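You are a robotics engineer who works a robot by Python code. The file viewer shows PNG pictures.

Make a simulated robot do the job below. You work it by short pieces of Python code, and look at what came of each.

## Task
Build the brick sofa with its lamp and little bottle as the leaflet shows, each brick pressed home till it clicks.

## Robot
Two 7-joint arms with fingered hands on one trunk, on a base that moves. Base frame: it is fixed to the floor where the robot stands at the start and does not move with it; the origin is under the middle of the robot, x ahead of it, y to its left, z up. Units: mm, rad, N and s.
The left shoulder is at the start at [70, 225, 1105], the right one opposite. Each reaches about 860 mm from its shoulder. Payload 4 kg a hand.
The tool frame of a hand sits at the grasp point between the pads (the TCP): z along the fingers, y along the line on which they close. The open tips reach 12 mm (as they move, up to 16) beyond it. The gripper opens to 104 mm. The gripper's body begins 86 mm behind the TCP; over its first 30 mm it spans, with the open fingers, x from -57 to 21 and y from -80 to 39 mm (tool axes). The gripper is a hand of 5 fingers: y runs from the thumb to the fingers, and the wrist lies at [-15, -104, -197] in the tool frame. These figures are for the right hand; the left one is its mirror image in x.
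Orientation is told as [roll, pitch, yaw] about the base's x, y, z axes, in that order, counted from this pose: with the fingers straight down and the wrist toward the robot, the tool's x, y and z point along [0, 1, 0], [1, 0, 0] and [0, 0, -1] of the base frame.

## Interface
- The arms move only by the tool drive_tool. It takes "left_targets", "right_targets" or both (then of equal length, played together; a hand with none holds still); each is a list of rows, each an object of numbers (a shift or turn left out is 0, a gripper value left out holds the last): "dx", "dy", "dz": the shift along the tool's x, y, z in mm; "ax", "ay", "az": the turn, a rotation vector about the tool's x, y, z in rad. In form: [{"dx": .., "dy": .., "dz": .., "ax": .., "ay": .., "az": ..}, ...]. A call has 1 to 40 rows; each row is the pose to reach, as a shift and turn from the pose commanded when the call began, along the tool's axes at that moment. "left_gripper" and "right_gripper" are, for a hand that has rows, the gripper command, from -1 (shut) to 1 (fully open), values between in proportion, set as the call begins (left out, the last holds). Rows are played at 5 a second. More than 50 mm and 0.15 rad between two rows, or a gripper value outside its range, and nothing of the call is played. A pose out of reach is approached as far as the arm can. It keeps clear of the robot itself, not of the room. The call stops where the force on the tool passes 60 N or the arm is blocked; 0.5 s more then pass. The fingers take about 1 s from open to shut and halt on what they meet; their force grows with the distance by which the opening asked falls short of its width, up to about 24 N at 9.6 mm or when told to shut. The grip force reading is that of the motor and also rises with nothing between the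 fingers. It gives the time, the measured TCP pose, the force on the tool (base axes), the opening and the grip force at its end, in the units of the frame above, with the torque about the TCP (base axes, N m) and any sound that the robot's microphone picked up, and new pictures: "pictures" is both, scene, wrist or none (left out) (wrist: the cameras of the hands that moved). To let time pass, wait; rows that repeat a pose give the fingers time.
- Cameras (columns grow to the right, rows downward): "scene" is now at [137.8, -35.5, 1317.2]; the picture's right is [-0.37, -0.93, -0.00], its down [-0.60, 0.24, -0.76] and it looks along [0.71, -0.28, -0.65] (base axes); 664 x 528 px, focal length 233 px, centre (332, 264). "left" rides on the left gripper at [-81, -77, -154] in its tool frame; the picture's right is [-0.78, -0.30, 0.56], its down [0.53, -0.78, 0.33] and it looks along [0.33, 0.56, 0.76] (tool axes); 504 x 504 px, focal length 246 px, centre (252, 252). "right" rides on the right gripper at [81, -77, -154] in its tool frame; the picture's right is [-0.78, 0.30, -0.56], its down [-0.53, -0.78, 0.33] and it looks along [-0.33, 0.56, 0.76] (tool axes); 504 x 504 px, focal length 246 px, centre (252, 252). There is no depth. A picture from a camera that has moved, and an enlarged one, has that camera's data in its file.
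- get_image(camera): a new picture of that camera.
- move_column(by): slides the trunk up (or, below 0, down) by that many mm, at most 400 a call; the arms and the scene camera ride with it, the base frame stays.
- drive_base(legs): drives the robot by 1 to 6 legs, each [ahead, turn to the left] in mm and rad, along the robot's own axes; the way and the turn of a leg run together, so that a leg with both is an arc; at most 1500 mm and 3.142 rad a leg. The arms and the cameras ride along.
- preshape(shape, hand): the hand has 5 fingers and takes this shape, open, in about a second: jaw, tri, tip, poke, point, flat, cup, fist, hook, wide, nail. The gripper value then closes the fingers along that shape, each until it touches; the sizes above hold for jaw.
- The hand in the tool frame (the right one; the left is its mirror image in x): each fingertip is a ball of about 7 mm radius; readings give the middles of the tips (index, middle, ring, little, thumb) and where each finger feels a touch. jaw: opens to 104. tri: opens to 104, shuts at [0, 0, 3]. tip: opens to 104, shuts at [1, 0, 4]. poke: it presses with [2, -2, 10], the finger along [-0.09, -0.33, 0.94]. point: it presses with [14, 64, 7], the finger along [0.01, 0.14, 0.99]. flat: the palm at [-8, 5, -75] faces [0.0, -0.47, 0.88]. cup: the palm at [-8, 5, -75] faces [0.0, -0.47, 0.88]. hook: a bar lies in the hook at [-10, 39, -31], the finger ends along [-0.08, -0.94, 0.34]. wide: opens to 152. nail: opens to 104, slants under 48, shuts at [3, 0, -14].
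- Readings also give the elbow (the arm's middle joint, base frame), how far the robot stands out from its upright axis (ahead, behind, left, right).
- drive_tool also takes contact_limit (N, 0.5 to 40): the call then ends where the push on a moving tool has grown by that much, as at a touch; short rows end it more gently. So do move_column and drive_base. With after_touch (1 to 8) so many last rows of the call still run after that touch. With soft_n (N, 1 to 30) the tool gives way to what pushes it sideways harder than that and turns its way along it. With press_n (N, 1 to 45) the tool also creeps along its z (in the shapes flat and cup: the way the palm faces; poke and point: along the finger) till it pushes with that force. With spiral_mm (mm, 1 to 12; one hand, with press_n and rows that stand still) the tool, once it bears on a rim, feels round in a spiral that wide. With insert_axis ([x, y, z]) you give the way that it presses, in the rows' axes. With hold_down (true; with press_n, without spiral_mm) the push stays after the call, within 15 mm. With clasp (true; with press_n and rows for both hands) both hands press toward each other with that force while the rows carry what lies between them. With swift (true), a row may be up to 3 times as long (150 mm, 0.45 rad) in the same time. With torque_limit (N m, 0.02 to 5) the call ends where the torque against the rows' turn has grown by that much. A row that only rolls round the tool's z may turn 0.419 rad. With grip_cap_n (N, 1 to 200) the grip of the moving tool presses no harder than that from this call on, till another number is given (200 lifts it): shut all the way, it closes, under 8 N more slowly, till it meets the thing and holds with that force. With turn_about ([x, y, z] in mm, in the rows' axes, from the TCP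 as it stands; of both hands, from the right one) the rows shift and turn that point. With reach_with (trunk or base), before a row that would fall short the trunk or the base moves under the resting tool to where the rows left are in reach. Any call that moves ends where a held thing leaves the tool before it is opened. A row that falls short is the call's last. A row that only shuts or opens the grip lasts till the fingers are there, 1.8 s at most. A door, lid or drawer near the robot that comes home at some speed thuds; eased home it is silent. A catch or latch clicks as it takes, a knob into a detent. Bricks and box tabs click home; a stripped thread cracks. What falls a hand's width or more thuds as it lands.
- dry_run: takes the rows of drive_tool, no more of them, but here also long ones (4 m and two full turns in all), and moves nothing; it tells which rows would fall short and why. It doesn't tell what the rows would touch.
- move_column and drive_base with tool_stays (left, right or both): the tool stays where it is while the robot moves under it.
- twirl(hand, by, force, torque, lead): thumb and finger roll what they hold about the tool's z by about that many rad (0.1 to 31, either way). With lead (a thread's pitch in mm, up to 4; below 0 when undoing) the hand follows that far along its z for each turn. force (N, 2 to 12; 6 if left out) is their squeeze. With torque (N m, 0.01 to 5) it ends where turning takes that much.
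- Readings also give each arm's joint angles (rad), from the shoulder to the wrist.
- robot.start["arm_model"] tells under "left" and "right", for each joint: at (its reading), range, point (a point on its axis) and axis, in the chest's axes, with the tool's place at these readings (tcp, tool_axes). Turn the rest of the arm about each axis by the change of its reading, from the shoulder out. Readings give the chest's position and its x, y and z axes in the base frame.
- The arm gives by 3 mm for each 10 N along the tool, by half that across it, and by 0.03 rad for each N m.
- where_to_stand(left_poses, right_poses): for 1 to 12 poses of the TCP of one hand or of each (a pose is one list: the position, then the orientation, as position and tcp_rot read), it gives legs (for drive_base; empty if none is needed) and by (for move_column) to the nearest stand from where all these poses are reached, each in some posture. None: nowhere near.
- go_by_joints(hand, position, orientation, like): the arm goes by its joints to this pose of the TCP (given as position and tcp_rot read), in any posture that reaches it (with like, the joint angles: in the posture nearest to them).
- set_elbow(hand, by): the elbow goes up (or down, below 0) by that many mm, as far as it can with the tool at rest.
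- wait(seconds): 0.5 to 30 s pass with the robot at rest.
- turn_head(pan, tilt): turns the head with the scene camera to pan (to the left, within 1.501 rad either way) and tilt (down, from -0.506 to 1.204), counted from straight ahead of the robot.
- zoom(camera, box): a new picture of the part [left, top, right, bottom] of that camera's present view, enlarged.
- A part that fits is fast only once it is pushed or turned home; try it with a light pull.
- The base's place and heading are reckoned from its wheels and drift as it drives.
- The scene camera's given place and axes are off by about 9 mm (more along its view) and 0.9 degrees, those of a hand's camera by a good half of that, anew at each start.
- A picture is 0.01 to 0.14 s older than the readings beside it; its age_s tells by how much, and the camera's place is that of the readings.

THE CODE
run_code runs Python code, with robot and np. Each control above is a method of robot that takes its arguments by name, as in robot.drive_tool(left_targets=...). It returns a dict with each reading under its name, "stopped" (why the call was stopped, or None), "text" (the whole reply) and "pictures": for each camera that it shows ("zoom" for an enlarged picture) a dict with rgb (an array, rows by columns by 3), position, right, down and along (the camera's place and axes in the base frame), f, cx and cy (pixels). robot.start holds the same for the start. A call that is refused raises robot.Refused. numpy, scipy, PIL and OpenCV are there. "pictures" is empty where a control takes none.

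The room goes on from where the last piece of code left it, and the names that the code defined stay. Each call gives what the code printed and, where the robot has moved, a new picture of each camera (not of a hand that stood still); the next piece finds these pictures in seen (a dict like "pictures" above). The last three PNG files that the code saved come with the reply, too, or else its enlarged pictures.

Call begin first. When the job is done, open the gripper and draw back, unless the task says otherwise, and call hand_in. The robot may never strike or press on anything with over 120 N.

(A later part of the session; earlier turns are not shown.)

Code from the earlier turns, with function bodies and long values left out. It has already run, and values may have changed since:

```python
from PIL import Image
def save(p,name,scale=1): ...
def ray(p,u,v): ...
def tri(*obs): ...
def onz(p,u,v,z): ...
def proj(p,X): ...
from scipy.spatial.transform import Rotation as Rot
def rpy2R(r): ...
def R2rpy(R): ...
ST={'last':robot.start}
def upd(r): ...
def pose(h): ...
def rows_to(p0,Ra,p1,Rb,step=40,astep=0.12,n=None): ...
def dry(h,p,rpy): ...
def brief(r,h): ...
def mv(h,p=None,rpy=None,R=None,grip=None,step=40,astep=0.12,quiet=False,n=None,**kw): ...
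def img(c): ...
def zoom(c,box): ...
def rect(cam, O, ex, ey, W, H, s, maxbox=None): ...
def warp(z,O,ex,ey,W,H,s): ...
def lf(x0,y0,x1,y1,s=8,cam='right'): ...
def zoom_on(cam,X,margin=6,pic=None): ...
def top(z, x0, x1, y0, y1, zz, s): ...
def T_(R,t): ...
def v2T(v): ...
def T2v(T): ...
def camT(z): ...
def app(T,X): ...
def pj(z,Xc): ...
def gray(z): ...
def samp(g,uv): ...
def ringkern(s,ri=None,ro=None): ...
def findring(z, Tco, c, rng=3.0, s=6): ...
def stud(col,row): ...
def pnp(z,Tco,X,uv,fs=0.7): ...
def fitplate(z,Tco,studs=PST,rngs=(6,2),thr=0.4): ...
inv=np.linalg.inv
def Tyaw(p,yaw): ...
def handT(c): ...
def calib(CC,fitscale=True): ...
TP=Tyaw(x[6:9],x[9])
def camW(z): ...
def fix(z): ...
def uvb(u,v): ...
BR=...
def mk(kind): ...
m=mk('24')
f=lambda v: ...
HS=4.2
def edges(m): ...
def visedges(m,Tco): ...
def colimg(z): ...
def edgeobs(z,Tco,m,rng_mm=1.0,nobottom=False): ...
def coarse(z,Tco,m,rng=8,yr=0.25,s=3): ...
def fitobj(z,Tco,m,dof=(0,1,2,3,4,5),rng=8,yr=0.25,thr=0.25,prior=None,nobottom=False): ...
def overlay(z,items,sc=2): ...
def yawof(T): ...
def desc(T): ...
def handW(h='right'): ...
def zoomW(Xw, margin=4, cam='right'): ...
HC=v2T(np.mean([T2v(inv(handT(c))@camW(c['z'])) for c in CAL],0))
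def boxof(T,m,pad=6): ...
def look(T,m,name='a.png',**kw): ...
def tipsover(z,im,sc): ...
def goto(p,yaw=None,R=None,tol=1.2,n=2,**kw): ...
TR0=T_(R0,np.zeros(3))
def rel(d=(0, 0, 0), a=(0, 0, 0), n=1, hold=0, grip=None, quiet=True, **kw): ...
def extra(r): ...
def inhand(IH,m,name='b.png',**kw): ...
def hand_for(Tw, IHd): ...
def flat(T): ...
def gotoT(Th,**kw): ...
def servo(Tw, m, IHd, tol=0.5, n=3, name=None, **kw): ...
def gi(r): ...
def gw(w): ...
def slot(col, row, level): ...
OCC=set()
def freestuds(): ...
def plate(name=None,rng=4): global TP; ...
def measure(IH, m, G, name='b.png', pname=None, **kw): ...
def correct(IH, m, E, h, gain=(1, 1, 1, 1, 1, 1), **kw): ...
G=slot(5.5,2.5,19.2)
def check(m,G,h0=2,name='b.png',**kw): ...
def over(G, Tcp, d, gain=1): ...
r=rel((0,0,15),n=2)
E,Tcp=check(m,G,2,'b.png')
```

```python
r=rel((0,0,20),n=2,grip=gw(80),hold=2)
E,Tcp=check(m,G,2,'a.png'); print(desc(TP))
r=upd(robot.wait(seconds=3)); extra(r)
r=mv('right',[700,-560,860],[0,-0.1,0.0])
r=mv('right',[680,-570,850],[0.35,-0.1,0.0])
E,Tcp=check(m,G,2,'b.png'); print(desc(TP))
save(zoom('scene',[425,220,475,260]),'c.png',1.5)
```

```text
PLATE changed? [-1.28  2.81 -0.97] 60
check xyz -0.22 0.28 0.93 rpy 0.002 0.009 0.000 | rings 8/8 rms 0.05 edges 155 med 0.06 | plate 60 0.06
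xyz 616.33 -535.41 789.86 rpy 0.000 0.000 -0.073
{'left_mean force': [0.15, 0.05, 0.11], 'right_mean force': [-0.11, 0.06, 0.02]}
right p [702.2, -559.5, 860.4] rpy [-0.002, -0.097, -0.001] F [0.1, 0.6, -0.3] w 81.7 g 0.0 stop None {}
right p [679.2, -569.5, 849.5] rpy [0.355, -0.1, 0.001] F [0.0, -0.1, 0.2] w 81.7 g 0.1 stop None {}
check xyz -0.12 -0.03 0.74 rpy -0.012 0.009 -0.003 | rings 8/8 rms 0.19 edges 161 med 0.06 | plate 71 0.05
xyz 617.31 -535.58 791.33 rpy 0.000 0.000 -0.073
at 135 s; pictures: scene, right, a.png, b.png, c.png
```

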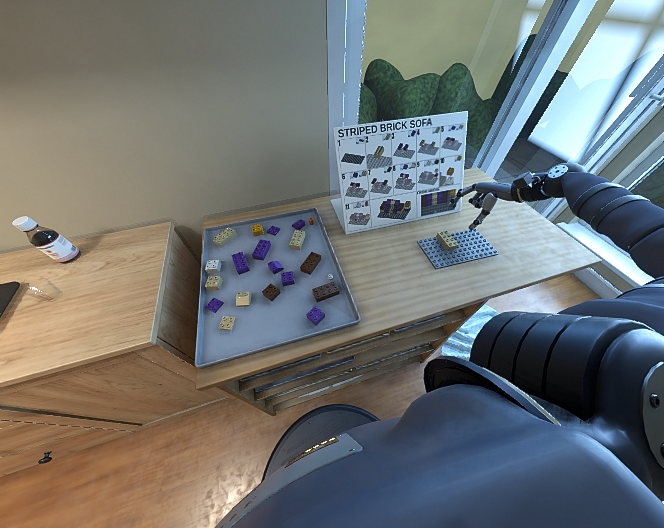

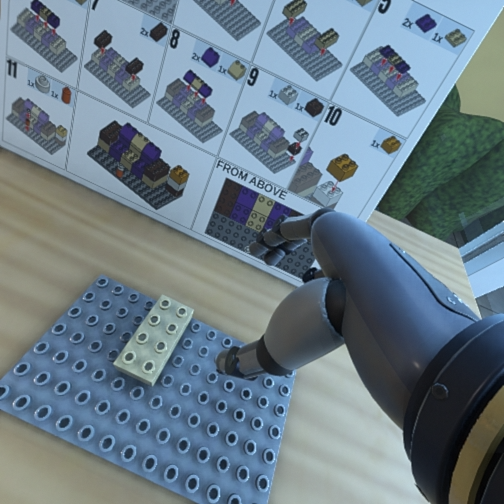

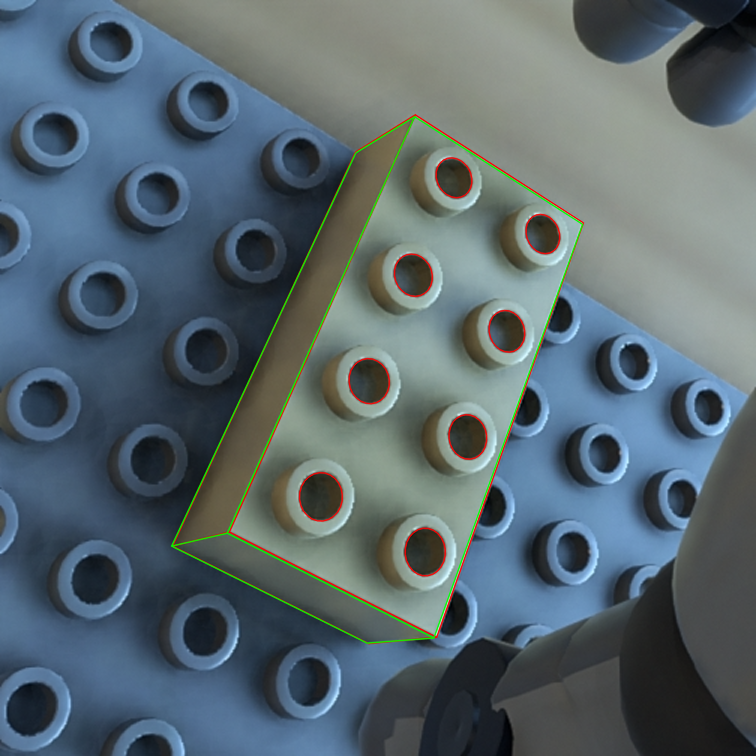

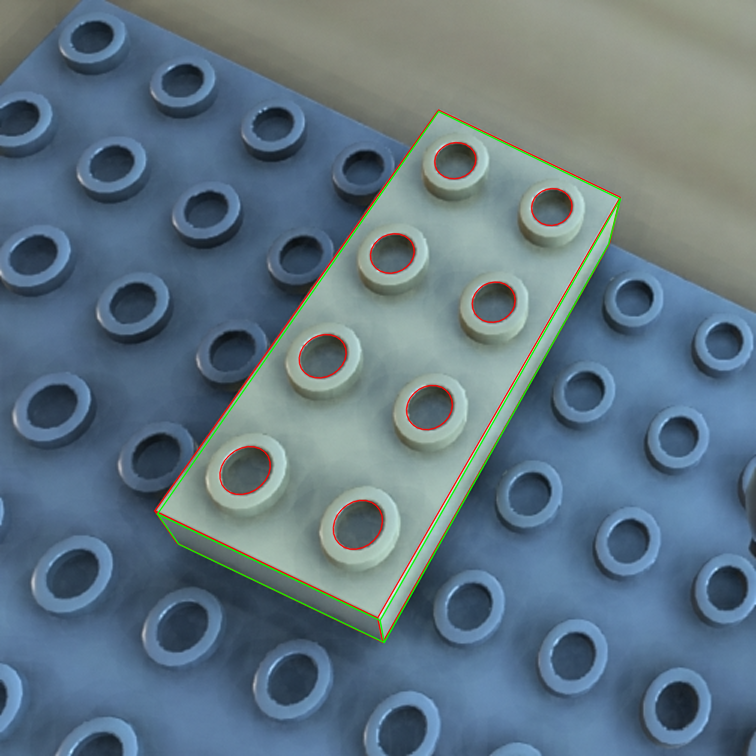

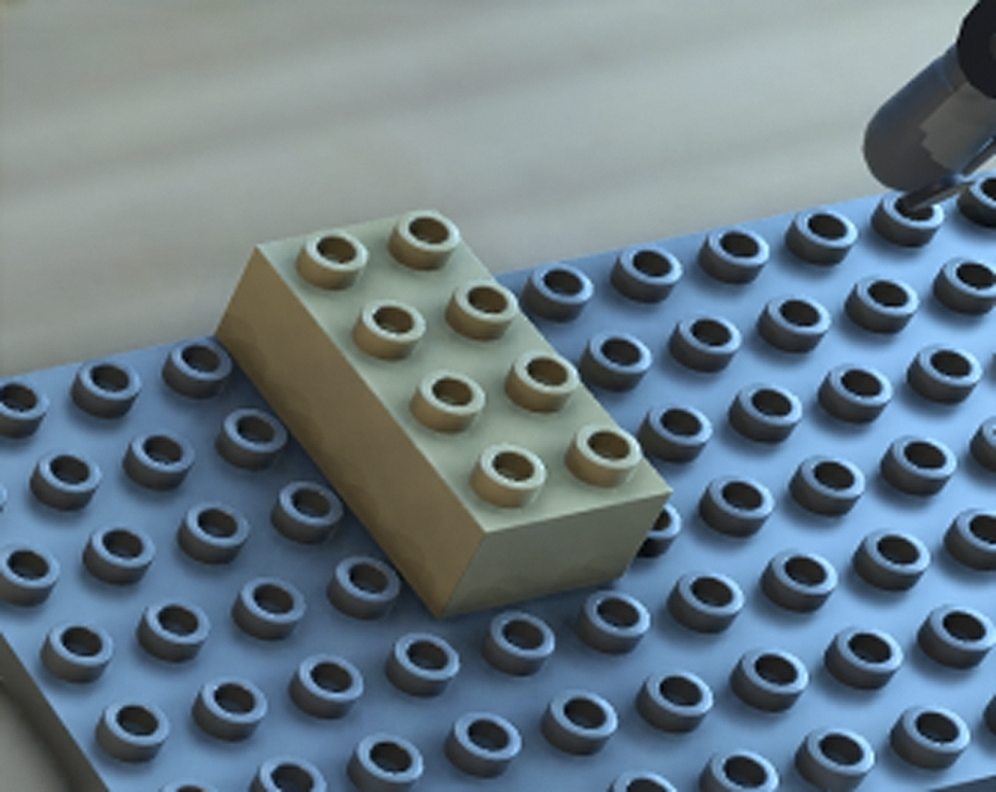

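```python
def sounds(r):
    o=[l for l in r['text'].split('\n') if any(w in l.lower() for w in ('click','sound','heard','thud','crack','microph'))]
    if o: print('SOUND',o)
    return o
r=gotoT(TP@G@Tyaw([0,0,30],0)@TR0,grip=gw(2))
upd(robot.wait(seconds=0.5)); Tcp,n,e=plate(); over(G,Tcp,[0,0,12],1)
Tcp,n,e=plate(); print(desc(inv(TR0@HC@Tcp@G)))
r=rel(hold=12,press_n=36); gi(r); extra(r); sounds(r)
Tcp,n,e=plate(); print(desc(inv(TR0@HC@Tcp@G)))
E,Tcp=check(m,G,0,'a.png'); print(desc(TP))
r=rel((0,0,25),n=5); extra(r); sounds(r)
E,Tcp=check(m,G,0,'b.png'); print(desc(TP))
```

```text
xyz -0.03 -0.77 12.21 rpy -0.001 -0.001 0.003
w 0.0 g 23.8 F [-0.3, -6.7, 36.4] tips [[7.8, -0.6, 2.2], [-9.9, -1.9, 1.7], [-0.6, 1.5, -0.2]] touch None None
{'left_mean force': [0.06, 0.02, -0.17], 'right_mean force': [0.22, -5.22, 30.1], 'heard': 'click'}
SOUND ['heard: click']
xyz 3.74 0.80 10.11 rpy 0.002 -0.030 0.003
check xyz -0.18 0.28 0.61 rpy -0.005 -0.002 0.001 | rings 4/8 rms 0.06 edges 136 med 0.05 | plate 68 0.07
xyz 616.35 -534.84 790.31 rpy 0.000 0.000 -0.074
{}
check xyz -0.18 0.26 0.60 rpy -0.004 -0.002 0.002 | rings 3/8 rms 0.07 edges 134 med 0.04 | plate 67 0.07
xyz 617.54 -535.87 791.56 rpy 0.000 0.000 -0.073
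at 144 s; pictures: scene, right, a.png, b.png
```

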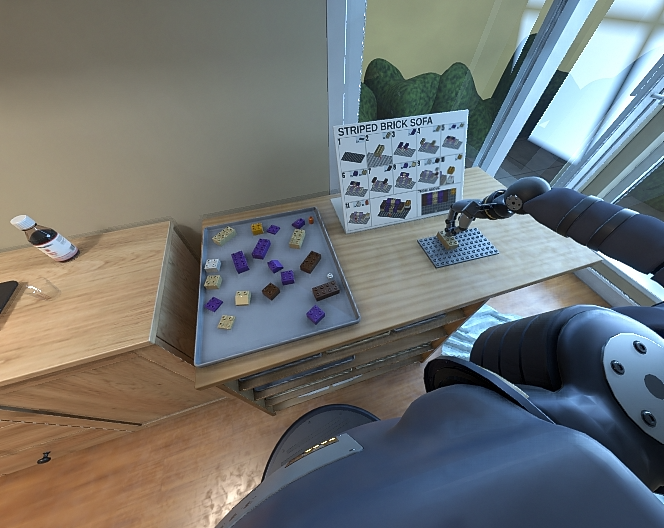

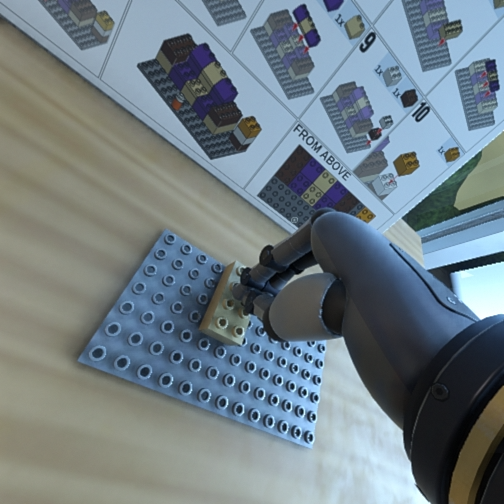

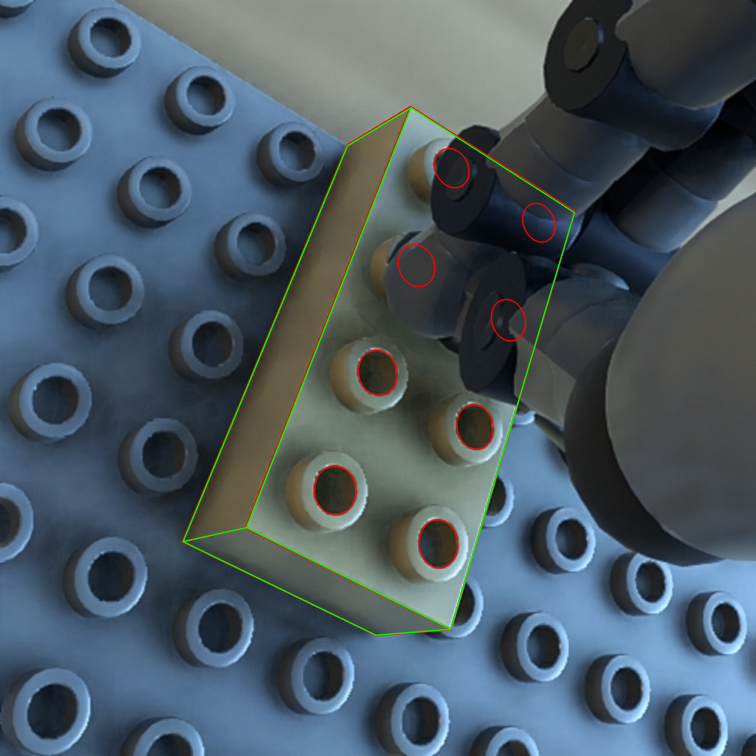

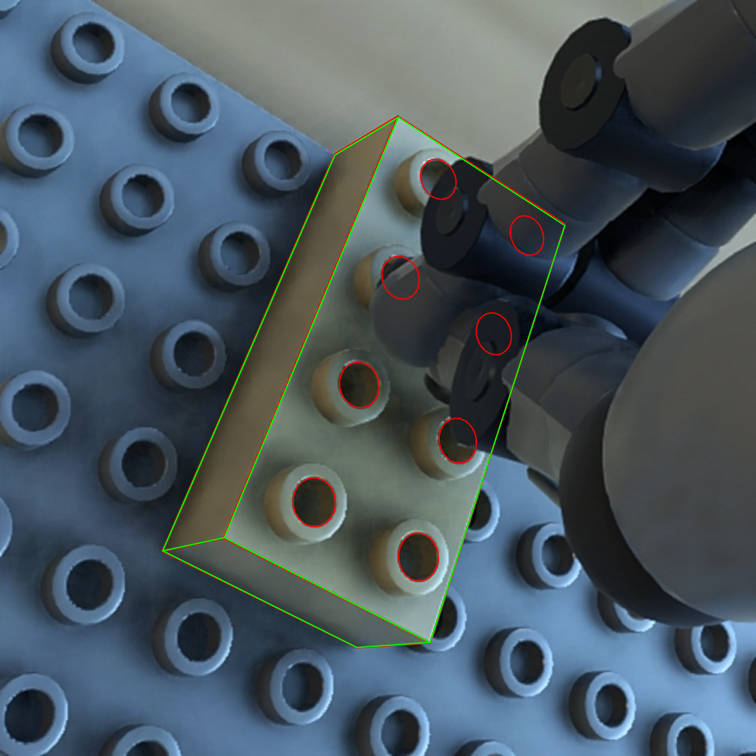

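```python
BIAS=np.array([-0.18,0.27,0.5])
def occupy(cols,rows):
    for c in cols:
        for r_ in rows: OCC.add((c,r_))
occupy((5,6),(1,2,3,4))
def safe(p,yaw,R=None,**kw):
    R=rpy2R([0,0,yaw]) if R is None else R
    for i in range(3):
        r=mv('right',p,R=R,quiet=True,**kw); sounds(r)
        if r['stopped']: raise RuntimeError(r['stopped'])
        p0,Ra=pose('right')
        if np.linalg.norm(p0-p)<9 and Rot.from_matrix(Ra.T@R).magnitude()<0.03: return r
        print('short',p0,p,[l for l in r['text'].split('\n') if 'short' in l or 'row' in l.split(':')[0]])
    raise RuntimeError('not reached')
def curyaw(): return ST['last']['right_tcp_rot'][2]
def travel(p,yaw,H=895,**kw):
    p=np.array(p,float); p0,_=pose('right'); y0=curyaw()
    if p0[2]<H-12: safe(np.r_[p0[:2],H],y0)
    a=p0[1]<-250;b=p[1]<-250
    if a!=b:
        W=[[620,-330,H],[650,-140,H]]; W=W if a else W[::-1]
        for i,w in enumerate(W): safe(np.array(w,float),y0+(yaw-y0)*(i+1)/3,**kw)
    safe(np.r_[p[:2],H],yaw,**kw)
    return safe(p,yaw,**kw)
ZT=807.0   # stud tops of a brick on the tray
def hover(xy,yaw,m,gyaw=0,w=76,name='a.png',h=35,**kw):
    zt=ZT-19.2+m['H']
    travel([xy[0],xy[1],zt+h],yaw+gyaw,grip=gw(w))
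    Tb,z,Tco=look(Tyaw([xy[0],xy[1],zt],yaw),m,name=name,**kw); return flat(Tb)
def grab(Tb,m,IHd,ws,name='b.png',lift=40,**kw):
    gotoT(hand_for(Tb,Tyaw([0,0,-14],0)@IHd),n=1)
    Tb,IH=servo(Tb,m,Tyaw([0,0,-14],0)@IHd,tol=1.0,n=2,rng=4,**kw)
    d=IH[:3,3]-IHd[:3,3]; r=rel(d,n=3,contact_limit=4)
    if r['stopped']: raise RuntimeError('touched on the way down')
    Tb,IH=servo(flat(Tb),m,IHd,tol=0.8,n=3,rng=3,**kw)
    for w in ws: r=rel(grip=gw(w),hold=3)
    gi(r); r=rel((0,0,lift),n=4); gi(r); sounds(r)
    return inhand(IH@Tyaw([0,0,-1],0),m,name,rng=4)
r=rel((0,0,30),n=2)
Tb=hover(*BR['pur4b'][:2],m)
IH=grab(Tb,m,Tyaw([0,0,7.5],0),(60,52))
```

```text
look xyz 764.87 89.68 807.68 rpy -0.004 -0.003 0.153 rings 8/8 rms 0.04 edges 153 med 0.07
look xyz 765.52 89.93 807.11 rpy -0.004 -0.001 0.153 rings 8/8 rms 0.04 edges 149 med 0.06
  off [-1.22  1.18 -0.68] -0.0
look xyz 764.92 88.96 806.84 rpy -0.004 -0.003 0.152 rings 8/8 rms 0.05 edges 154 med 0.07
  off [ 0.98  0.11 -0.04] 0.001
look xyz 764.36 89.45 806.05 rpy -0.002 -0.005 0.154 rings 8/8 rms 0.05 edges 145 med 0.06
  off [0.01 0.19 0.26] 0.001
w 54.2 g 5.1 F [1.7, 0.5, 6.5] tips [[8.6, 35.1, 3.7], [-8.3, 35.1, 3.6], [0.0, -34.2, 2.9]] touch None None
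w 53.2 g 4.5 F [0.5, -0.2, 0.3] tips [[8.6, 35.1, 3.7], [-8.7, 34.0, 4.5], [0.0, -34.2, 2.9]] touch [[8.8, 32.8, 4.5], [-8.6, 32.2, 3.5], None, None, [-0.1, -30.4, 3.2]] None
inhand xyz 0.54 0.50 5.29 rpy -0.017 0.001 -0.041 rings 8/8 rms 0.05 edges 124 med 0.09
at 160 s; pictures: scene, right, a.png, b.png
```

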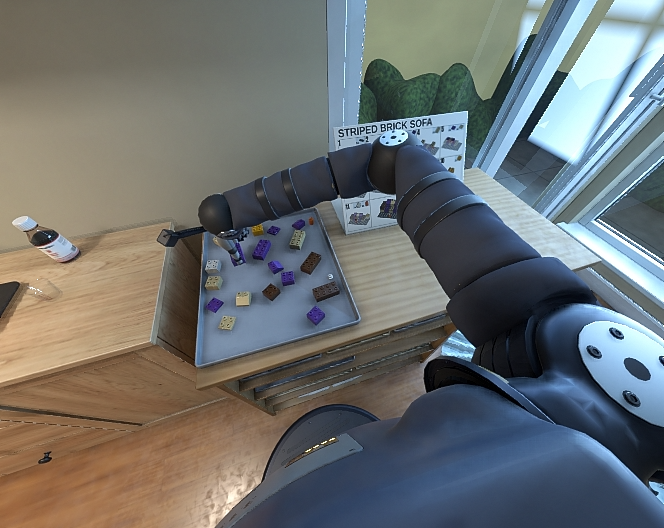

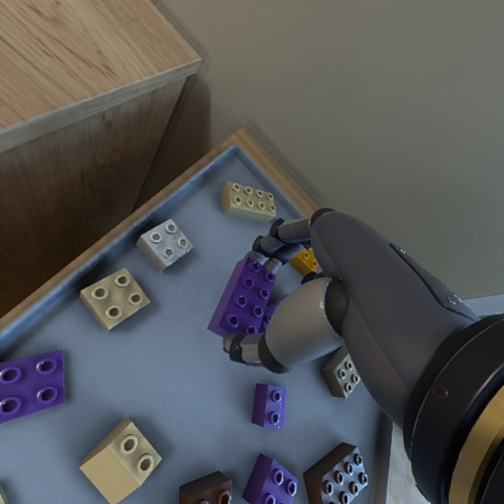

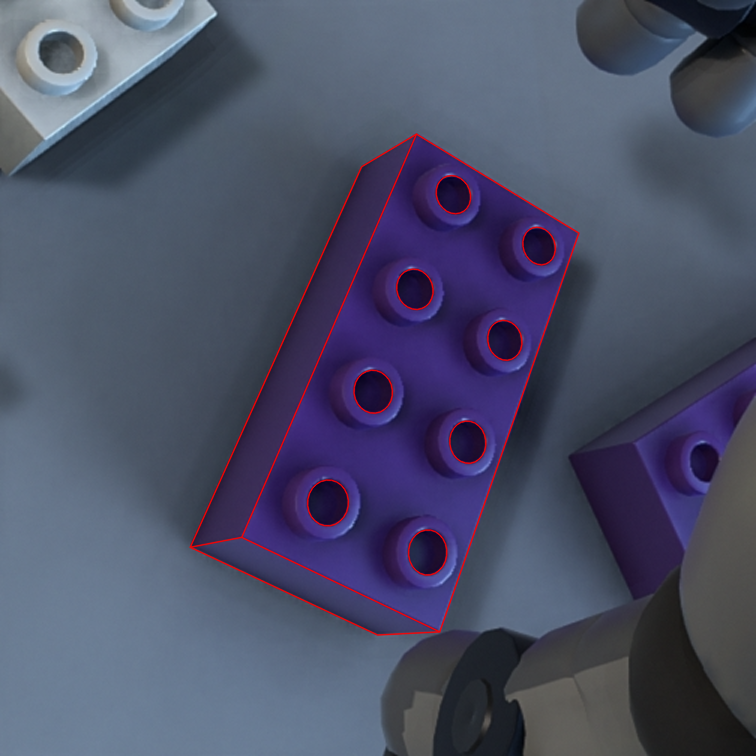

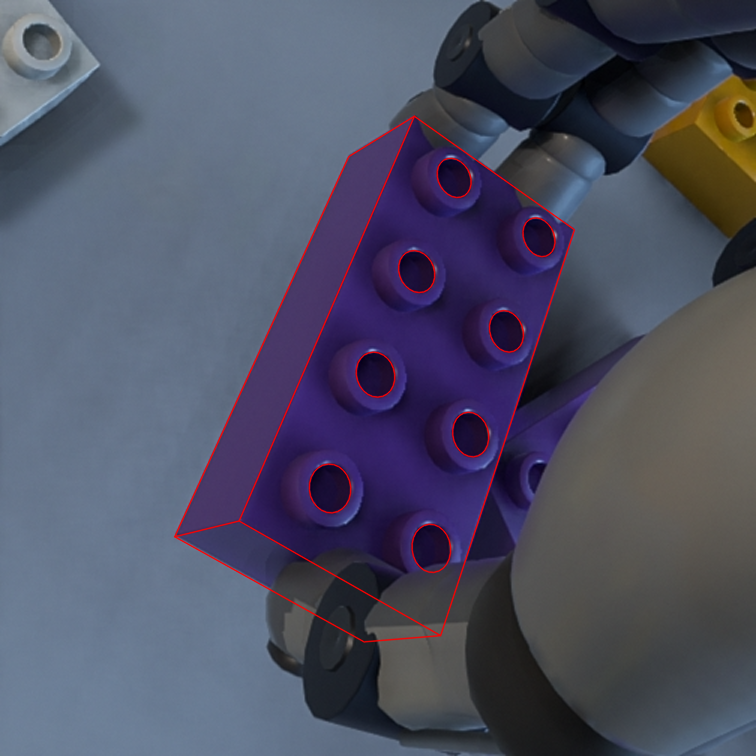

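```python
def meas(IH,m,G,**kw):
    IH,E,Tcp=measure(IH,m,G,**kw); E=E.copy(); E[:3,3]-=BIAS; return IH,E,Tcp
def corr(IH,m,E,tgt,gain=1,gz=1,gr=None,**kw):
    B=Tyaw([0,0,-HS-m['H']],0); gr=gain if gr is None else gr
    v=T2v(inv(E)@Tyaw(tgt,0))*np.array([gain,gain,gz,gr,gr,gr]); v=T2v(IH@B@v2T(v)@inv(IH@B))
    n=max(1,int(np.ceil(max(np.linalg.norm(v[:3])/(5 if 'contact_limit' in kw else 20),np.linalg.norm(v[3:])/0.1))))
    r=rel(v[:3],v[3:],n=kw.pop('n',n),**kw); sounds(r); return r
def errs(E,tgt):
    v=T2v(E); return np.abs(v[:2]-np.array(tgt[:2])).max(),abs(v[2]-tgt[2]),np.abs(v[3:]).max()
def bring(IH,m,G,h=32,off=(0,0),H=900,**kw):
    Th=hand_for(TP@G@Tyaw([off[0],off[1],h],0),IH); yaw=R2rpy(Th[:3,:3])[2]
    travel(Th[:3,3]+[0,0,10],yaw,H=max(H,Th[2,3]+10)); 
    IH,E,Tcp=meas(IH,m,G,**kw); corr(IH,m,E,[*off,h]); return IH
def settle(IH,m,G,tgt,tol=0.5,atol=0.012,n=5,**kw):
    for i in range(n):
        IH,E,Tcp=meas(IH,m,G,**kw); e=errs(E,tgt)
        if e[0]<tol and e[1]<1.5 and e[2]<atol: return IH,E,True
        if i==n-1: break
        r=corr(IH,m,E,tgt,gain=1 if e[0]>2 else 0.65,gz=0.8,gr=0.8,contact_limit=4)
        if r['stopped']: break
    return IH,E,False
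def seat(IH,m,G,off=(0,0),h1=27,depth=0.5,**kw):
    if any(off):
        IH,E,ok=settle(IH,m,G,[*off,h1],tol=0.8,**kw)
        r=corr(IH,m,E,[*off,9],gain=0.6,contact_limit=3)
        if r['stopped']: raise RuntimeError('touch on the way down')
    IH,E,ok=settle(IH,m,G,[0,0,6.5],**kw)
    if not ok: print('not settled'); 
    if errs(E,[0,0,6.5])[0]>1.0: raise RuntimeError('off')
    r=corr(IH,m,E,[0,0,depth],gain=0.5,gr=0.3,n=6,contact_limit=4); gi(r)
    return meas(IH,m,G,**kw)
G=slot(3.5,2.5,19.2)
IH=bring(IH,m,G,off=(0,2))
IH,E,Tcp=seat(IH,m,G,off=(0,2))
```

```text
err(bottom) xyz 2.87 0.67 44.88 rpy -0.014 -0.004 -0.001 | IH xyz 1.00 0.22 5.07 rpy -0.017 0.001 -0.037 | rings 8/8 rms 0.05 edges 120 med 0.07 | plate 60 0.06
err(bottom) xyz -0.83 1.94 32.61 rpy -0.001 0.005 -0.001 | IH xyz 0.94 0.29 5.19 rpy -0.015 0.004 -0.038 | rings 8/8 rms 0.05 edges 119 med 0.07 | plate 59 0.06
err(bottom) xyz -1.56 2.28 27.24 rpy -0.001 0.004 0.001 | IH xyz 0.93 0.27 5.18 rpy -0.015 0.003 -0.036 | rings 8/8 rms 0.05 edges 117 med 0.07 | plate 58 0.07
err(bottom) xyz -0.35 1.94 27.14 rpy -0.003 -0.003 -0.001 | IH xyz 0.92 0.30 5.23 rpy -0.014 0.004 -0.037 | rings 8/8 rms 0.05 edges 112 med 0.08 | plate 59 0.07
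err(bottom) xyz 0.64 3.08 9.48 rpy -0.002 -0.004 -0.001 | IH xyz 0.93 0.26 5.20 rpy -0.013 0.003 -0.038 | rings 8/8 rms 0.04 edges 114 med 0.06 | plate 55 0.08
err(bottom) xyz -0.50 0.25 8.41 rpy 0.000 0.005 -0.001 | IH xyz 0.90 0.29 5.31 rpy -0.014 0.004 -0.038 | rings 8/8 rms 0.04 edges 111 med 0.05 | plate 53 0.09
right p [643.4, -480.5, 808.4] rpy [0.012, 0.002, -0.036] F [0.0, 0.6, 0.2] w 53.4 g 4.1 stop stopped in row 6 (right hand): the force on the tool changed by as much as was asked; the commanded pose now lies on the row's line, as far along as the tool got {}
w 53.4 g 4.1 F [0.0, 0.6, 0.2] tips [[8.6, 34.8, 3.1], [-8.7, 34.0, 4.5], [-1.0, -33.8, 3.9]] touch [[8.0, 32.8, 4.0], [-9.6, 32.1, 3.9], None, None, [-1.6, -30.3, 3.7]] stopped in row 6 (right hand): the force on the tool changed by as much as was asked; the commanded pose now lies on the row's line, as far along as the tool got
err(bottom) xyz -0.07 0.05 3.68 rpy 0.015 -0.002 -0.000 | IH xyz 0.84 -0.24 6.06 rpy 0.002 -0.003 -0.035 | rings 8/8 rms 0.03 edges 118 med 0.06 | plate 53 0.1
at 177 s; pictures: scene, right, b.png
```

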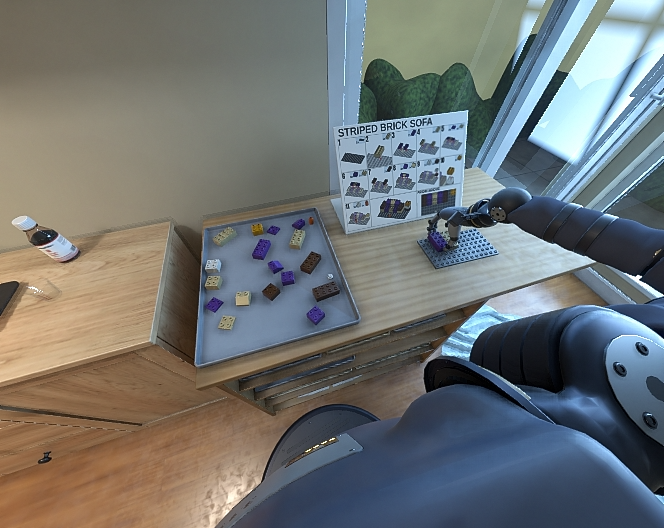

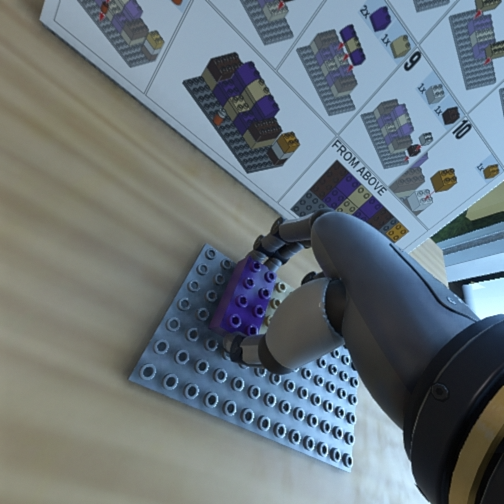

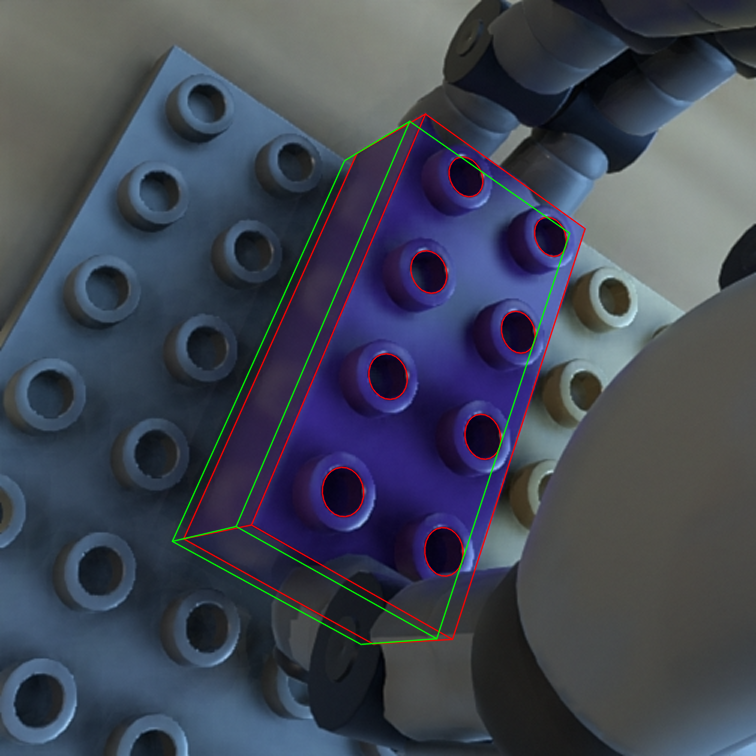

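```python
def chk(m,G,h0=2,**kw):
    E,Tcp=check(m,G,h0,**kw); E=E.copy(); E[:3,3]-=BIAS; return E,Tcp
def release(m,G,w,up=32,**kw):
    r=rel(grip=gw(w),hold=3); sounds(r); r=rel((0,0,up),n=3); sounds(r)
    return chk(m,G,4,**kw)
def press(m,G,F=36,d=(0,0),h=15.5,hold=14,w=2,name='b.png',yaw=0,**kw):
    Gp=G@Tyaw([d[0],d[1],0],yaw)
    if w is not None and abs(ST['last']['right_width']-w)>4: r=rel(grip=gw(w),hold=4)
    upd(robot.wait(seconds=0.5)); Tcp,n,e=plate(); over(Gp,Tcp,[-1,0,h+4])
    for i in range(2):
        upd(robot.wait(seconds=0.5)); Tcp,n,e=plate(); v=inv(TR0@HC@Tcp@Gp)
        if i and np.abs(v[:2,3]-[-1,0]).max()<1: break
        over(Gp,Tcp,[-1,0,h],0.8)
    r=rel(hold=5,press_n=6); s1=sounds(r)
    r=rel(hold=hold,press_n=F); gi(r); s=sounds(r) or s1
    r=rel((0,0,14+F*0.4),n=5); s=sounds(r) or s
    r=rel((0,0,15),n=1,hold=2,grip=gw(60)); sounds(r)
    E,Tcp=chk(m,G,0.5,name=name,**kw); print('CLICK' if s else 'NO CLICK', desc(TP)); return bool(s)
E,Tcp=release(m,G,74,name='a.png')
if errs(E,[0,0,3.5])[0]<0.8: press(m,G)
occupy((3,4),(1,2,3,4))
```

```text
check xyz 0.02 0.04 3.49 rpy 0.016 -0.001 0.002 | rings 8/8 rms 0.04 edges 145 med 0.07 | plate 52 0.09
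w 0.1 g 4.8 F [-6.1, -6.1, 35.4] tips [[8.6, -2.2, 2.6], [-9.8, -9.3, -3.3], [-0.9, 4.5, -1.7]] touch [None, None, None, None, [-2.6, 0.8, -2.1]] None
SOUND ['heard: click']
check xyz -0.09 0.16 0.16 rpy 0.004 0.001 0.000 | rings 8/8 rms 0.03 edges 115 med 0.04 | plate 50 0.05
CLICK xyz 617.67 -532.67 788.90 rpy 0.000 0.000 -0.071
at 195 s; pictures: scene, right, a.png, b.png
```

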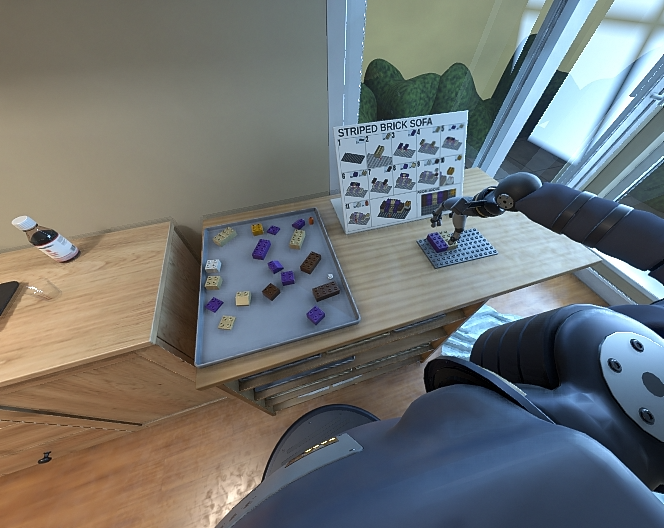

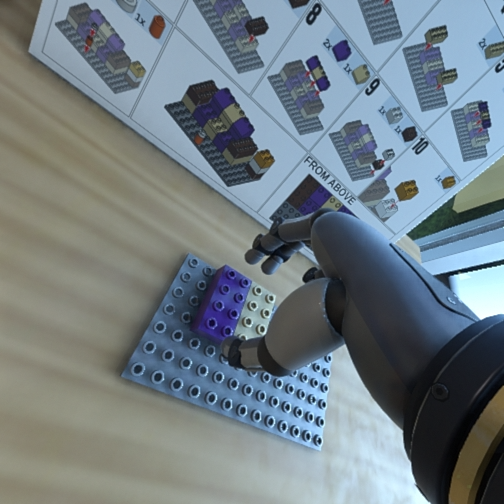

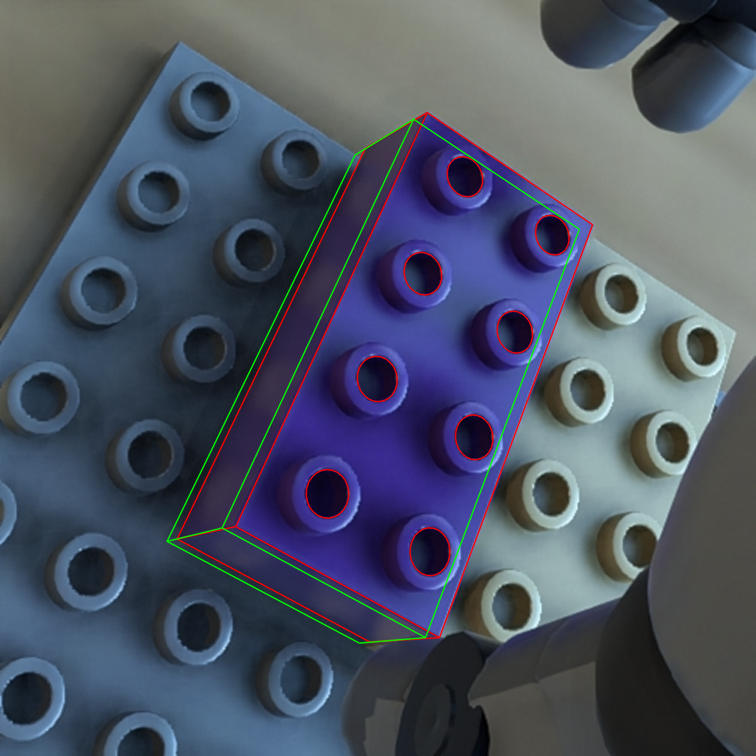

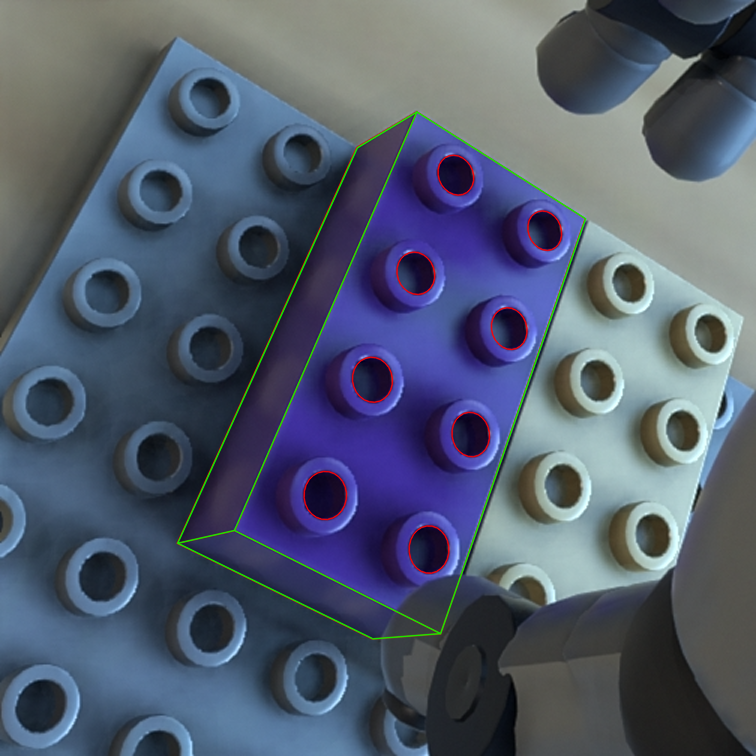

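```python
Tb=hover(*BR['pur4a'][:2],m,w=75)
IH=grab(Tb,m,Tyaw([0,0,7.5],0),(60,52))
```

```text
look xyz 796.81 24.28 807.80 rpy -0.001 -0.001 -0.523 rings 8/8 rms 0.03 edges 135 med 0.07
look xyz 796.03 25.83 807.33 rpy 0.001 -0.003 -0.523 rings 8/8 rms 0.05 edges 122 med 0.06
  off [-2.2  -1.34 -0.82] -0.001
look xyz 796.03 26.13 807.37 rpy 0.002 -0.003 -0.523 rings 8/8 rms 0.05 edges 142 med 0.05
  off [ 0.53 -0.07  0.25] -0.001
look xyz 795.55 25.04 807.18 rpy 0.001 -0.006 -0.521 rings 8/8 rms 0.05 edges 130 med 0.05
  off [ 0.39 -0.53 -0.44] -0.001
w 54.2 g 5.2 F [1.3, 0.2, 4.4] tips [[9.3, 35.3, 3.7], [-8.2, 34.7, 3.9], [1.1, -34.4, 3.7]] touch [[9.6, 31.9, 3.6], [-8.5, 32.0, 4.5], None, None, [0.1, -31.4, 2.7]] None
w 53.1 g 4.4 F [-0.1, -0.5, -0.9] tips [[8.9, 33.9, 3.9], [-9.2, 35.1, 4.1], [1.1, -34.4, 3.7]] touch [[9.5, 32.2, 3.3], [-8.9, 32.5, 4.2], None, None, [1.1, -30.6, 3.4]] None
inhand xyz 0.86 -0.37 4.09 rpy -0.004 0.008 0.010 rings 8/8 rms 0.06 edges 119 med 0.11
at 210 s; pictures: scene, right, a.png, b.png
```

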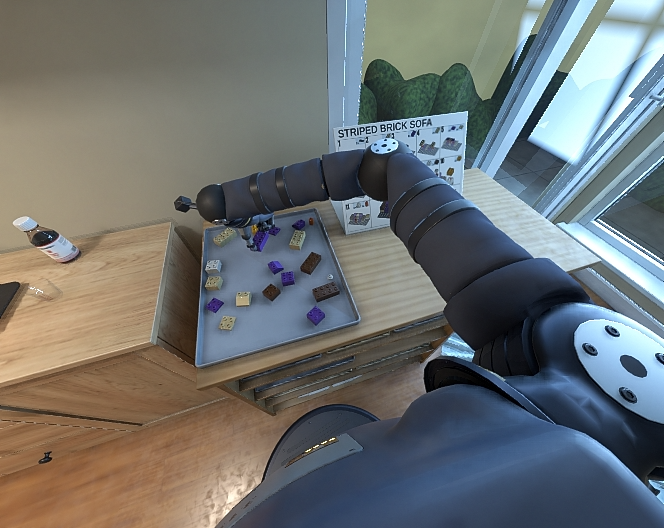

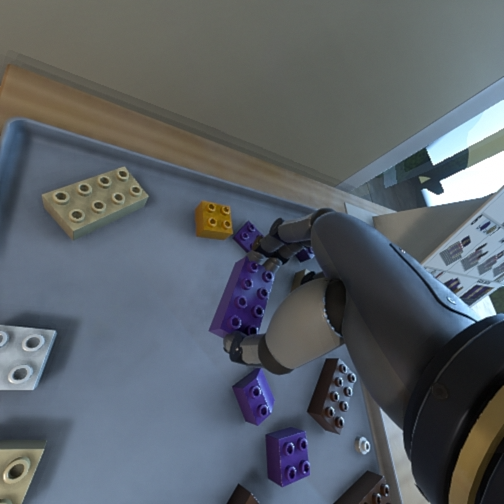

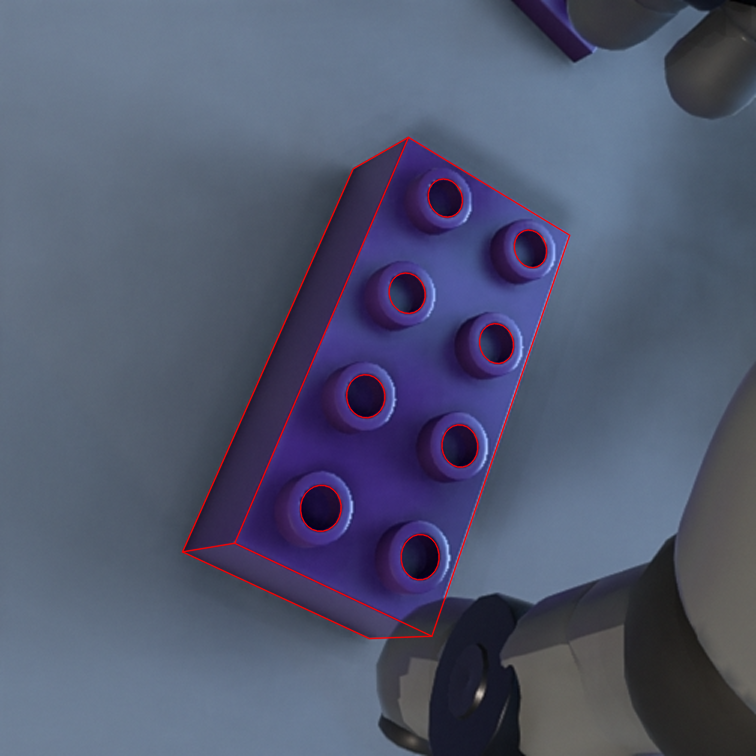

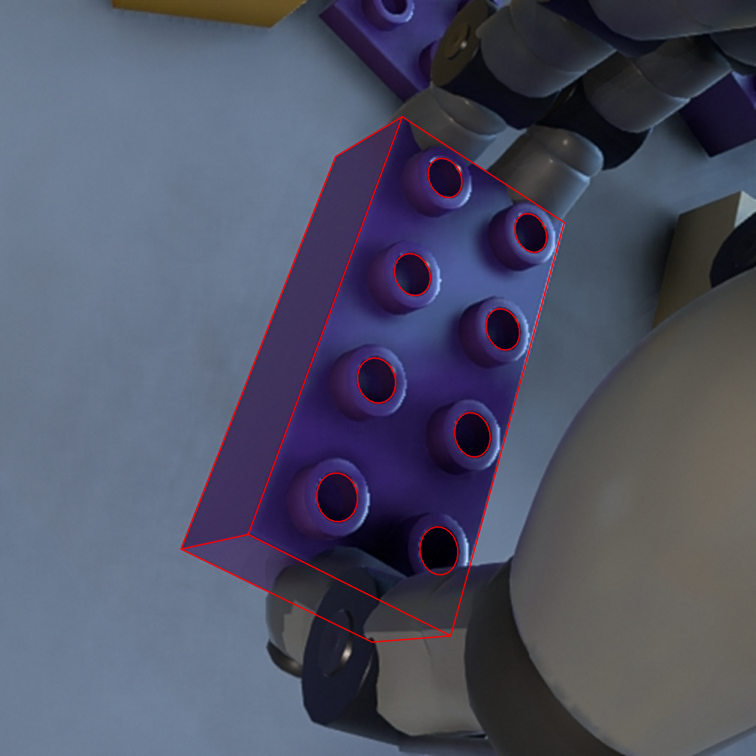

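```python
G=slot(7.5,2.5,19.2)
IH=bring(IH,m,G,off=(0,-2))
IH,E,Tcp=seat(IH,m,G,off=(0,-2),nobottom=True)
assert errs(E,[0,0,3.5])[0]<0.8 and E[2,3]<4.6
E,Tcp=release(m,G,74,name='a.png',nobottom=True)
if errs(E,[0,0,3.5])[0]<0.8: press(m,G,F=34,nobottom=True)
occupy((7,8),(1,2,3,4))
```

```text
PLATE changed? [-0.13 -2.65  0.77] 51
err(bottom) xyz -2.04 -0.12 40.03 rpy -0.008 0.016 0.008 | IH xyz 0.61 -0.33 3.89 rpy -0.006 0.010 0.014 | rings 8/8 rms 0.06 edges 116 med 0.08 | plate 51 0.09
err(bottom) xyz -0.18 -1.10 31.56 rpy 0.016 0.008 -0.003 | IH xyz 0.59 -0.22 4.04 rpy 0.002 0.015 0.011 | rings 8/8 rms 0.06 edges 79 med 0.07 | plate 49 0.08
err(bottom) xyz 0.33 -1.51 28.45 rpy 0.003 -0.008 -0.009 | IH xyz 0.46 -0.02 3.97 rpy 0.003 0.013 0.005 | rings 8/8 rms 0.06 edges 78 med 0.08 | plate 50 0.07
err(bottom) xyz -1.89 -1.38 8.99 rpy -0.006 -0.002 -0.002 | IH xyz 0.36 0.06 4.19 rpy -0.002 0.013 0.007 | rings 8/8 rms 0.04 edges 78 med 0.08 | plate 45 0.08
err(bottom) xyz 0.59 -0.48 6.51 rpy -0.006 -0.008 0.005 | IH xyz 0.61 -0.13 3.82 rpy -0.002 0.007 0.013 | rings 8/8 rms 0.05 edges 73 med 0.04 | plate 45 0.09
err(bottom) xyz 0.45 -0.16 7.29 rpy 0.006 -0.002 0.004 | IH xyz 0.67 -0.17 3.68 rpy -0.000 0.007 0.013 | rings 8/8 rms 0.06 edges 75 med 0.05 | plate 45 0.08
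err(bottom) xyz -0.78 -0.14 6.33 rpy -0.005 0.003 -0.005 | IH xyz 0.56 -0.07 3.95 rpy -0.004 0.009 0.012 | rings 8/8 rms 0.05 edges 78 med 0.05 | plate 44 0.08
err(bottom) xyz -0.26 0.47 7.13 rpy 0.004 -0.001 0.004 | IH xyz 0.63 -0.13 3.79 rpy -0.003 0.007 0.012 | rings 8/8 rms 0.05 edges 73 med 0.05 | plate 45 0.08
w 53.6 g 3.6 F [-1.1, 1.0, 3.2] tips [[8.0, 34.3, 2.8], [-9.0, 33.1, 3.9], [-0.3, -35.3, 2.7]] touch [[8.7, 32.6, 2.5], [-8.6, 32.2, 4.4], None, None, [-0.2, -31.6, 3.4]] None
err(bottom) xyz -0.08 0.22 3.57 rpy 0.012 -0.001 -0.001 | IH xyz 0.18 -0.01 4.69 rpy 0.005 0.007 0.007 | rings 8/8 rms 0.05 edges 73 med 0.04 | plate 45 0.08
check xyz 0.40 -0.01 2.85 rpy 0.015 -0.008 0.002 | rings 8/8 rms 0.07 edges 88 med 0.06 | plate 47 0.09
w 0.2 g 4.7 F [-3.3, -3.8, 33.1] tips [[8.3, -1.0, 2.9], [-9.2, 0.0, 2.1], [-0.4, -1.6, 1.4]] touch None None
SOUND ['heard: click']
check xyz -2.19 2.36 4.06 rpy 0.017 0.038 -0.015 | rings 8/8 rms 0.33 edges 77 med 0.09 | plate 50 0.09
CLICK xyz 618.00 -533.32 791.67 rpy 0.000 0.000 -0.082
at 247 s; pictures: scene, right, a.png, b.png
```

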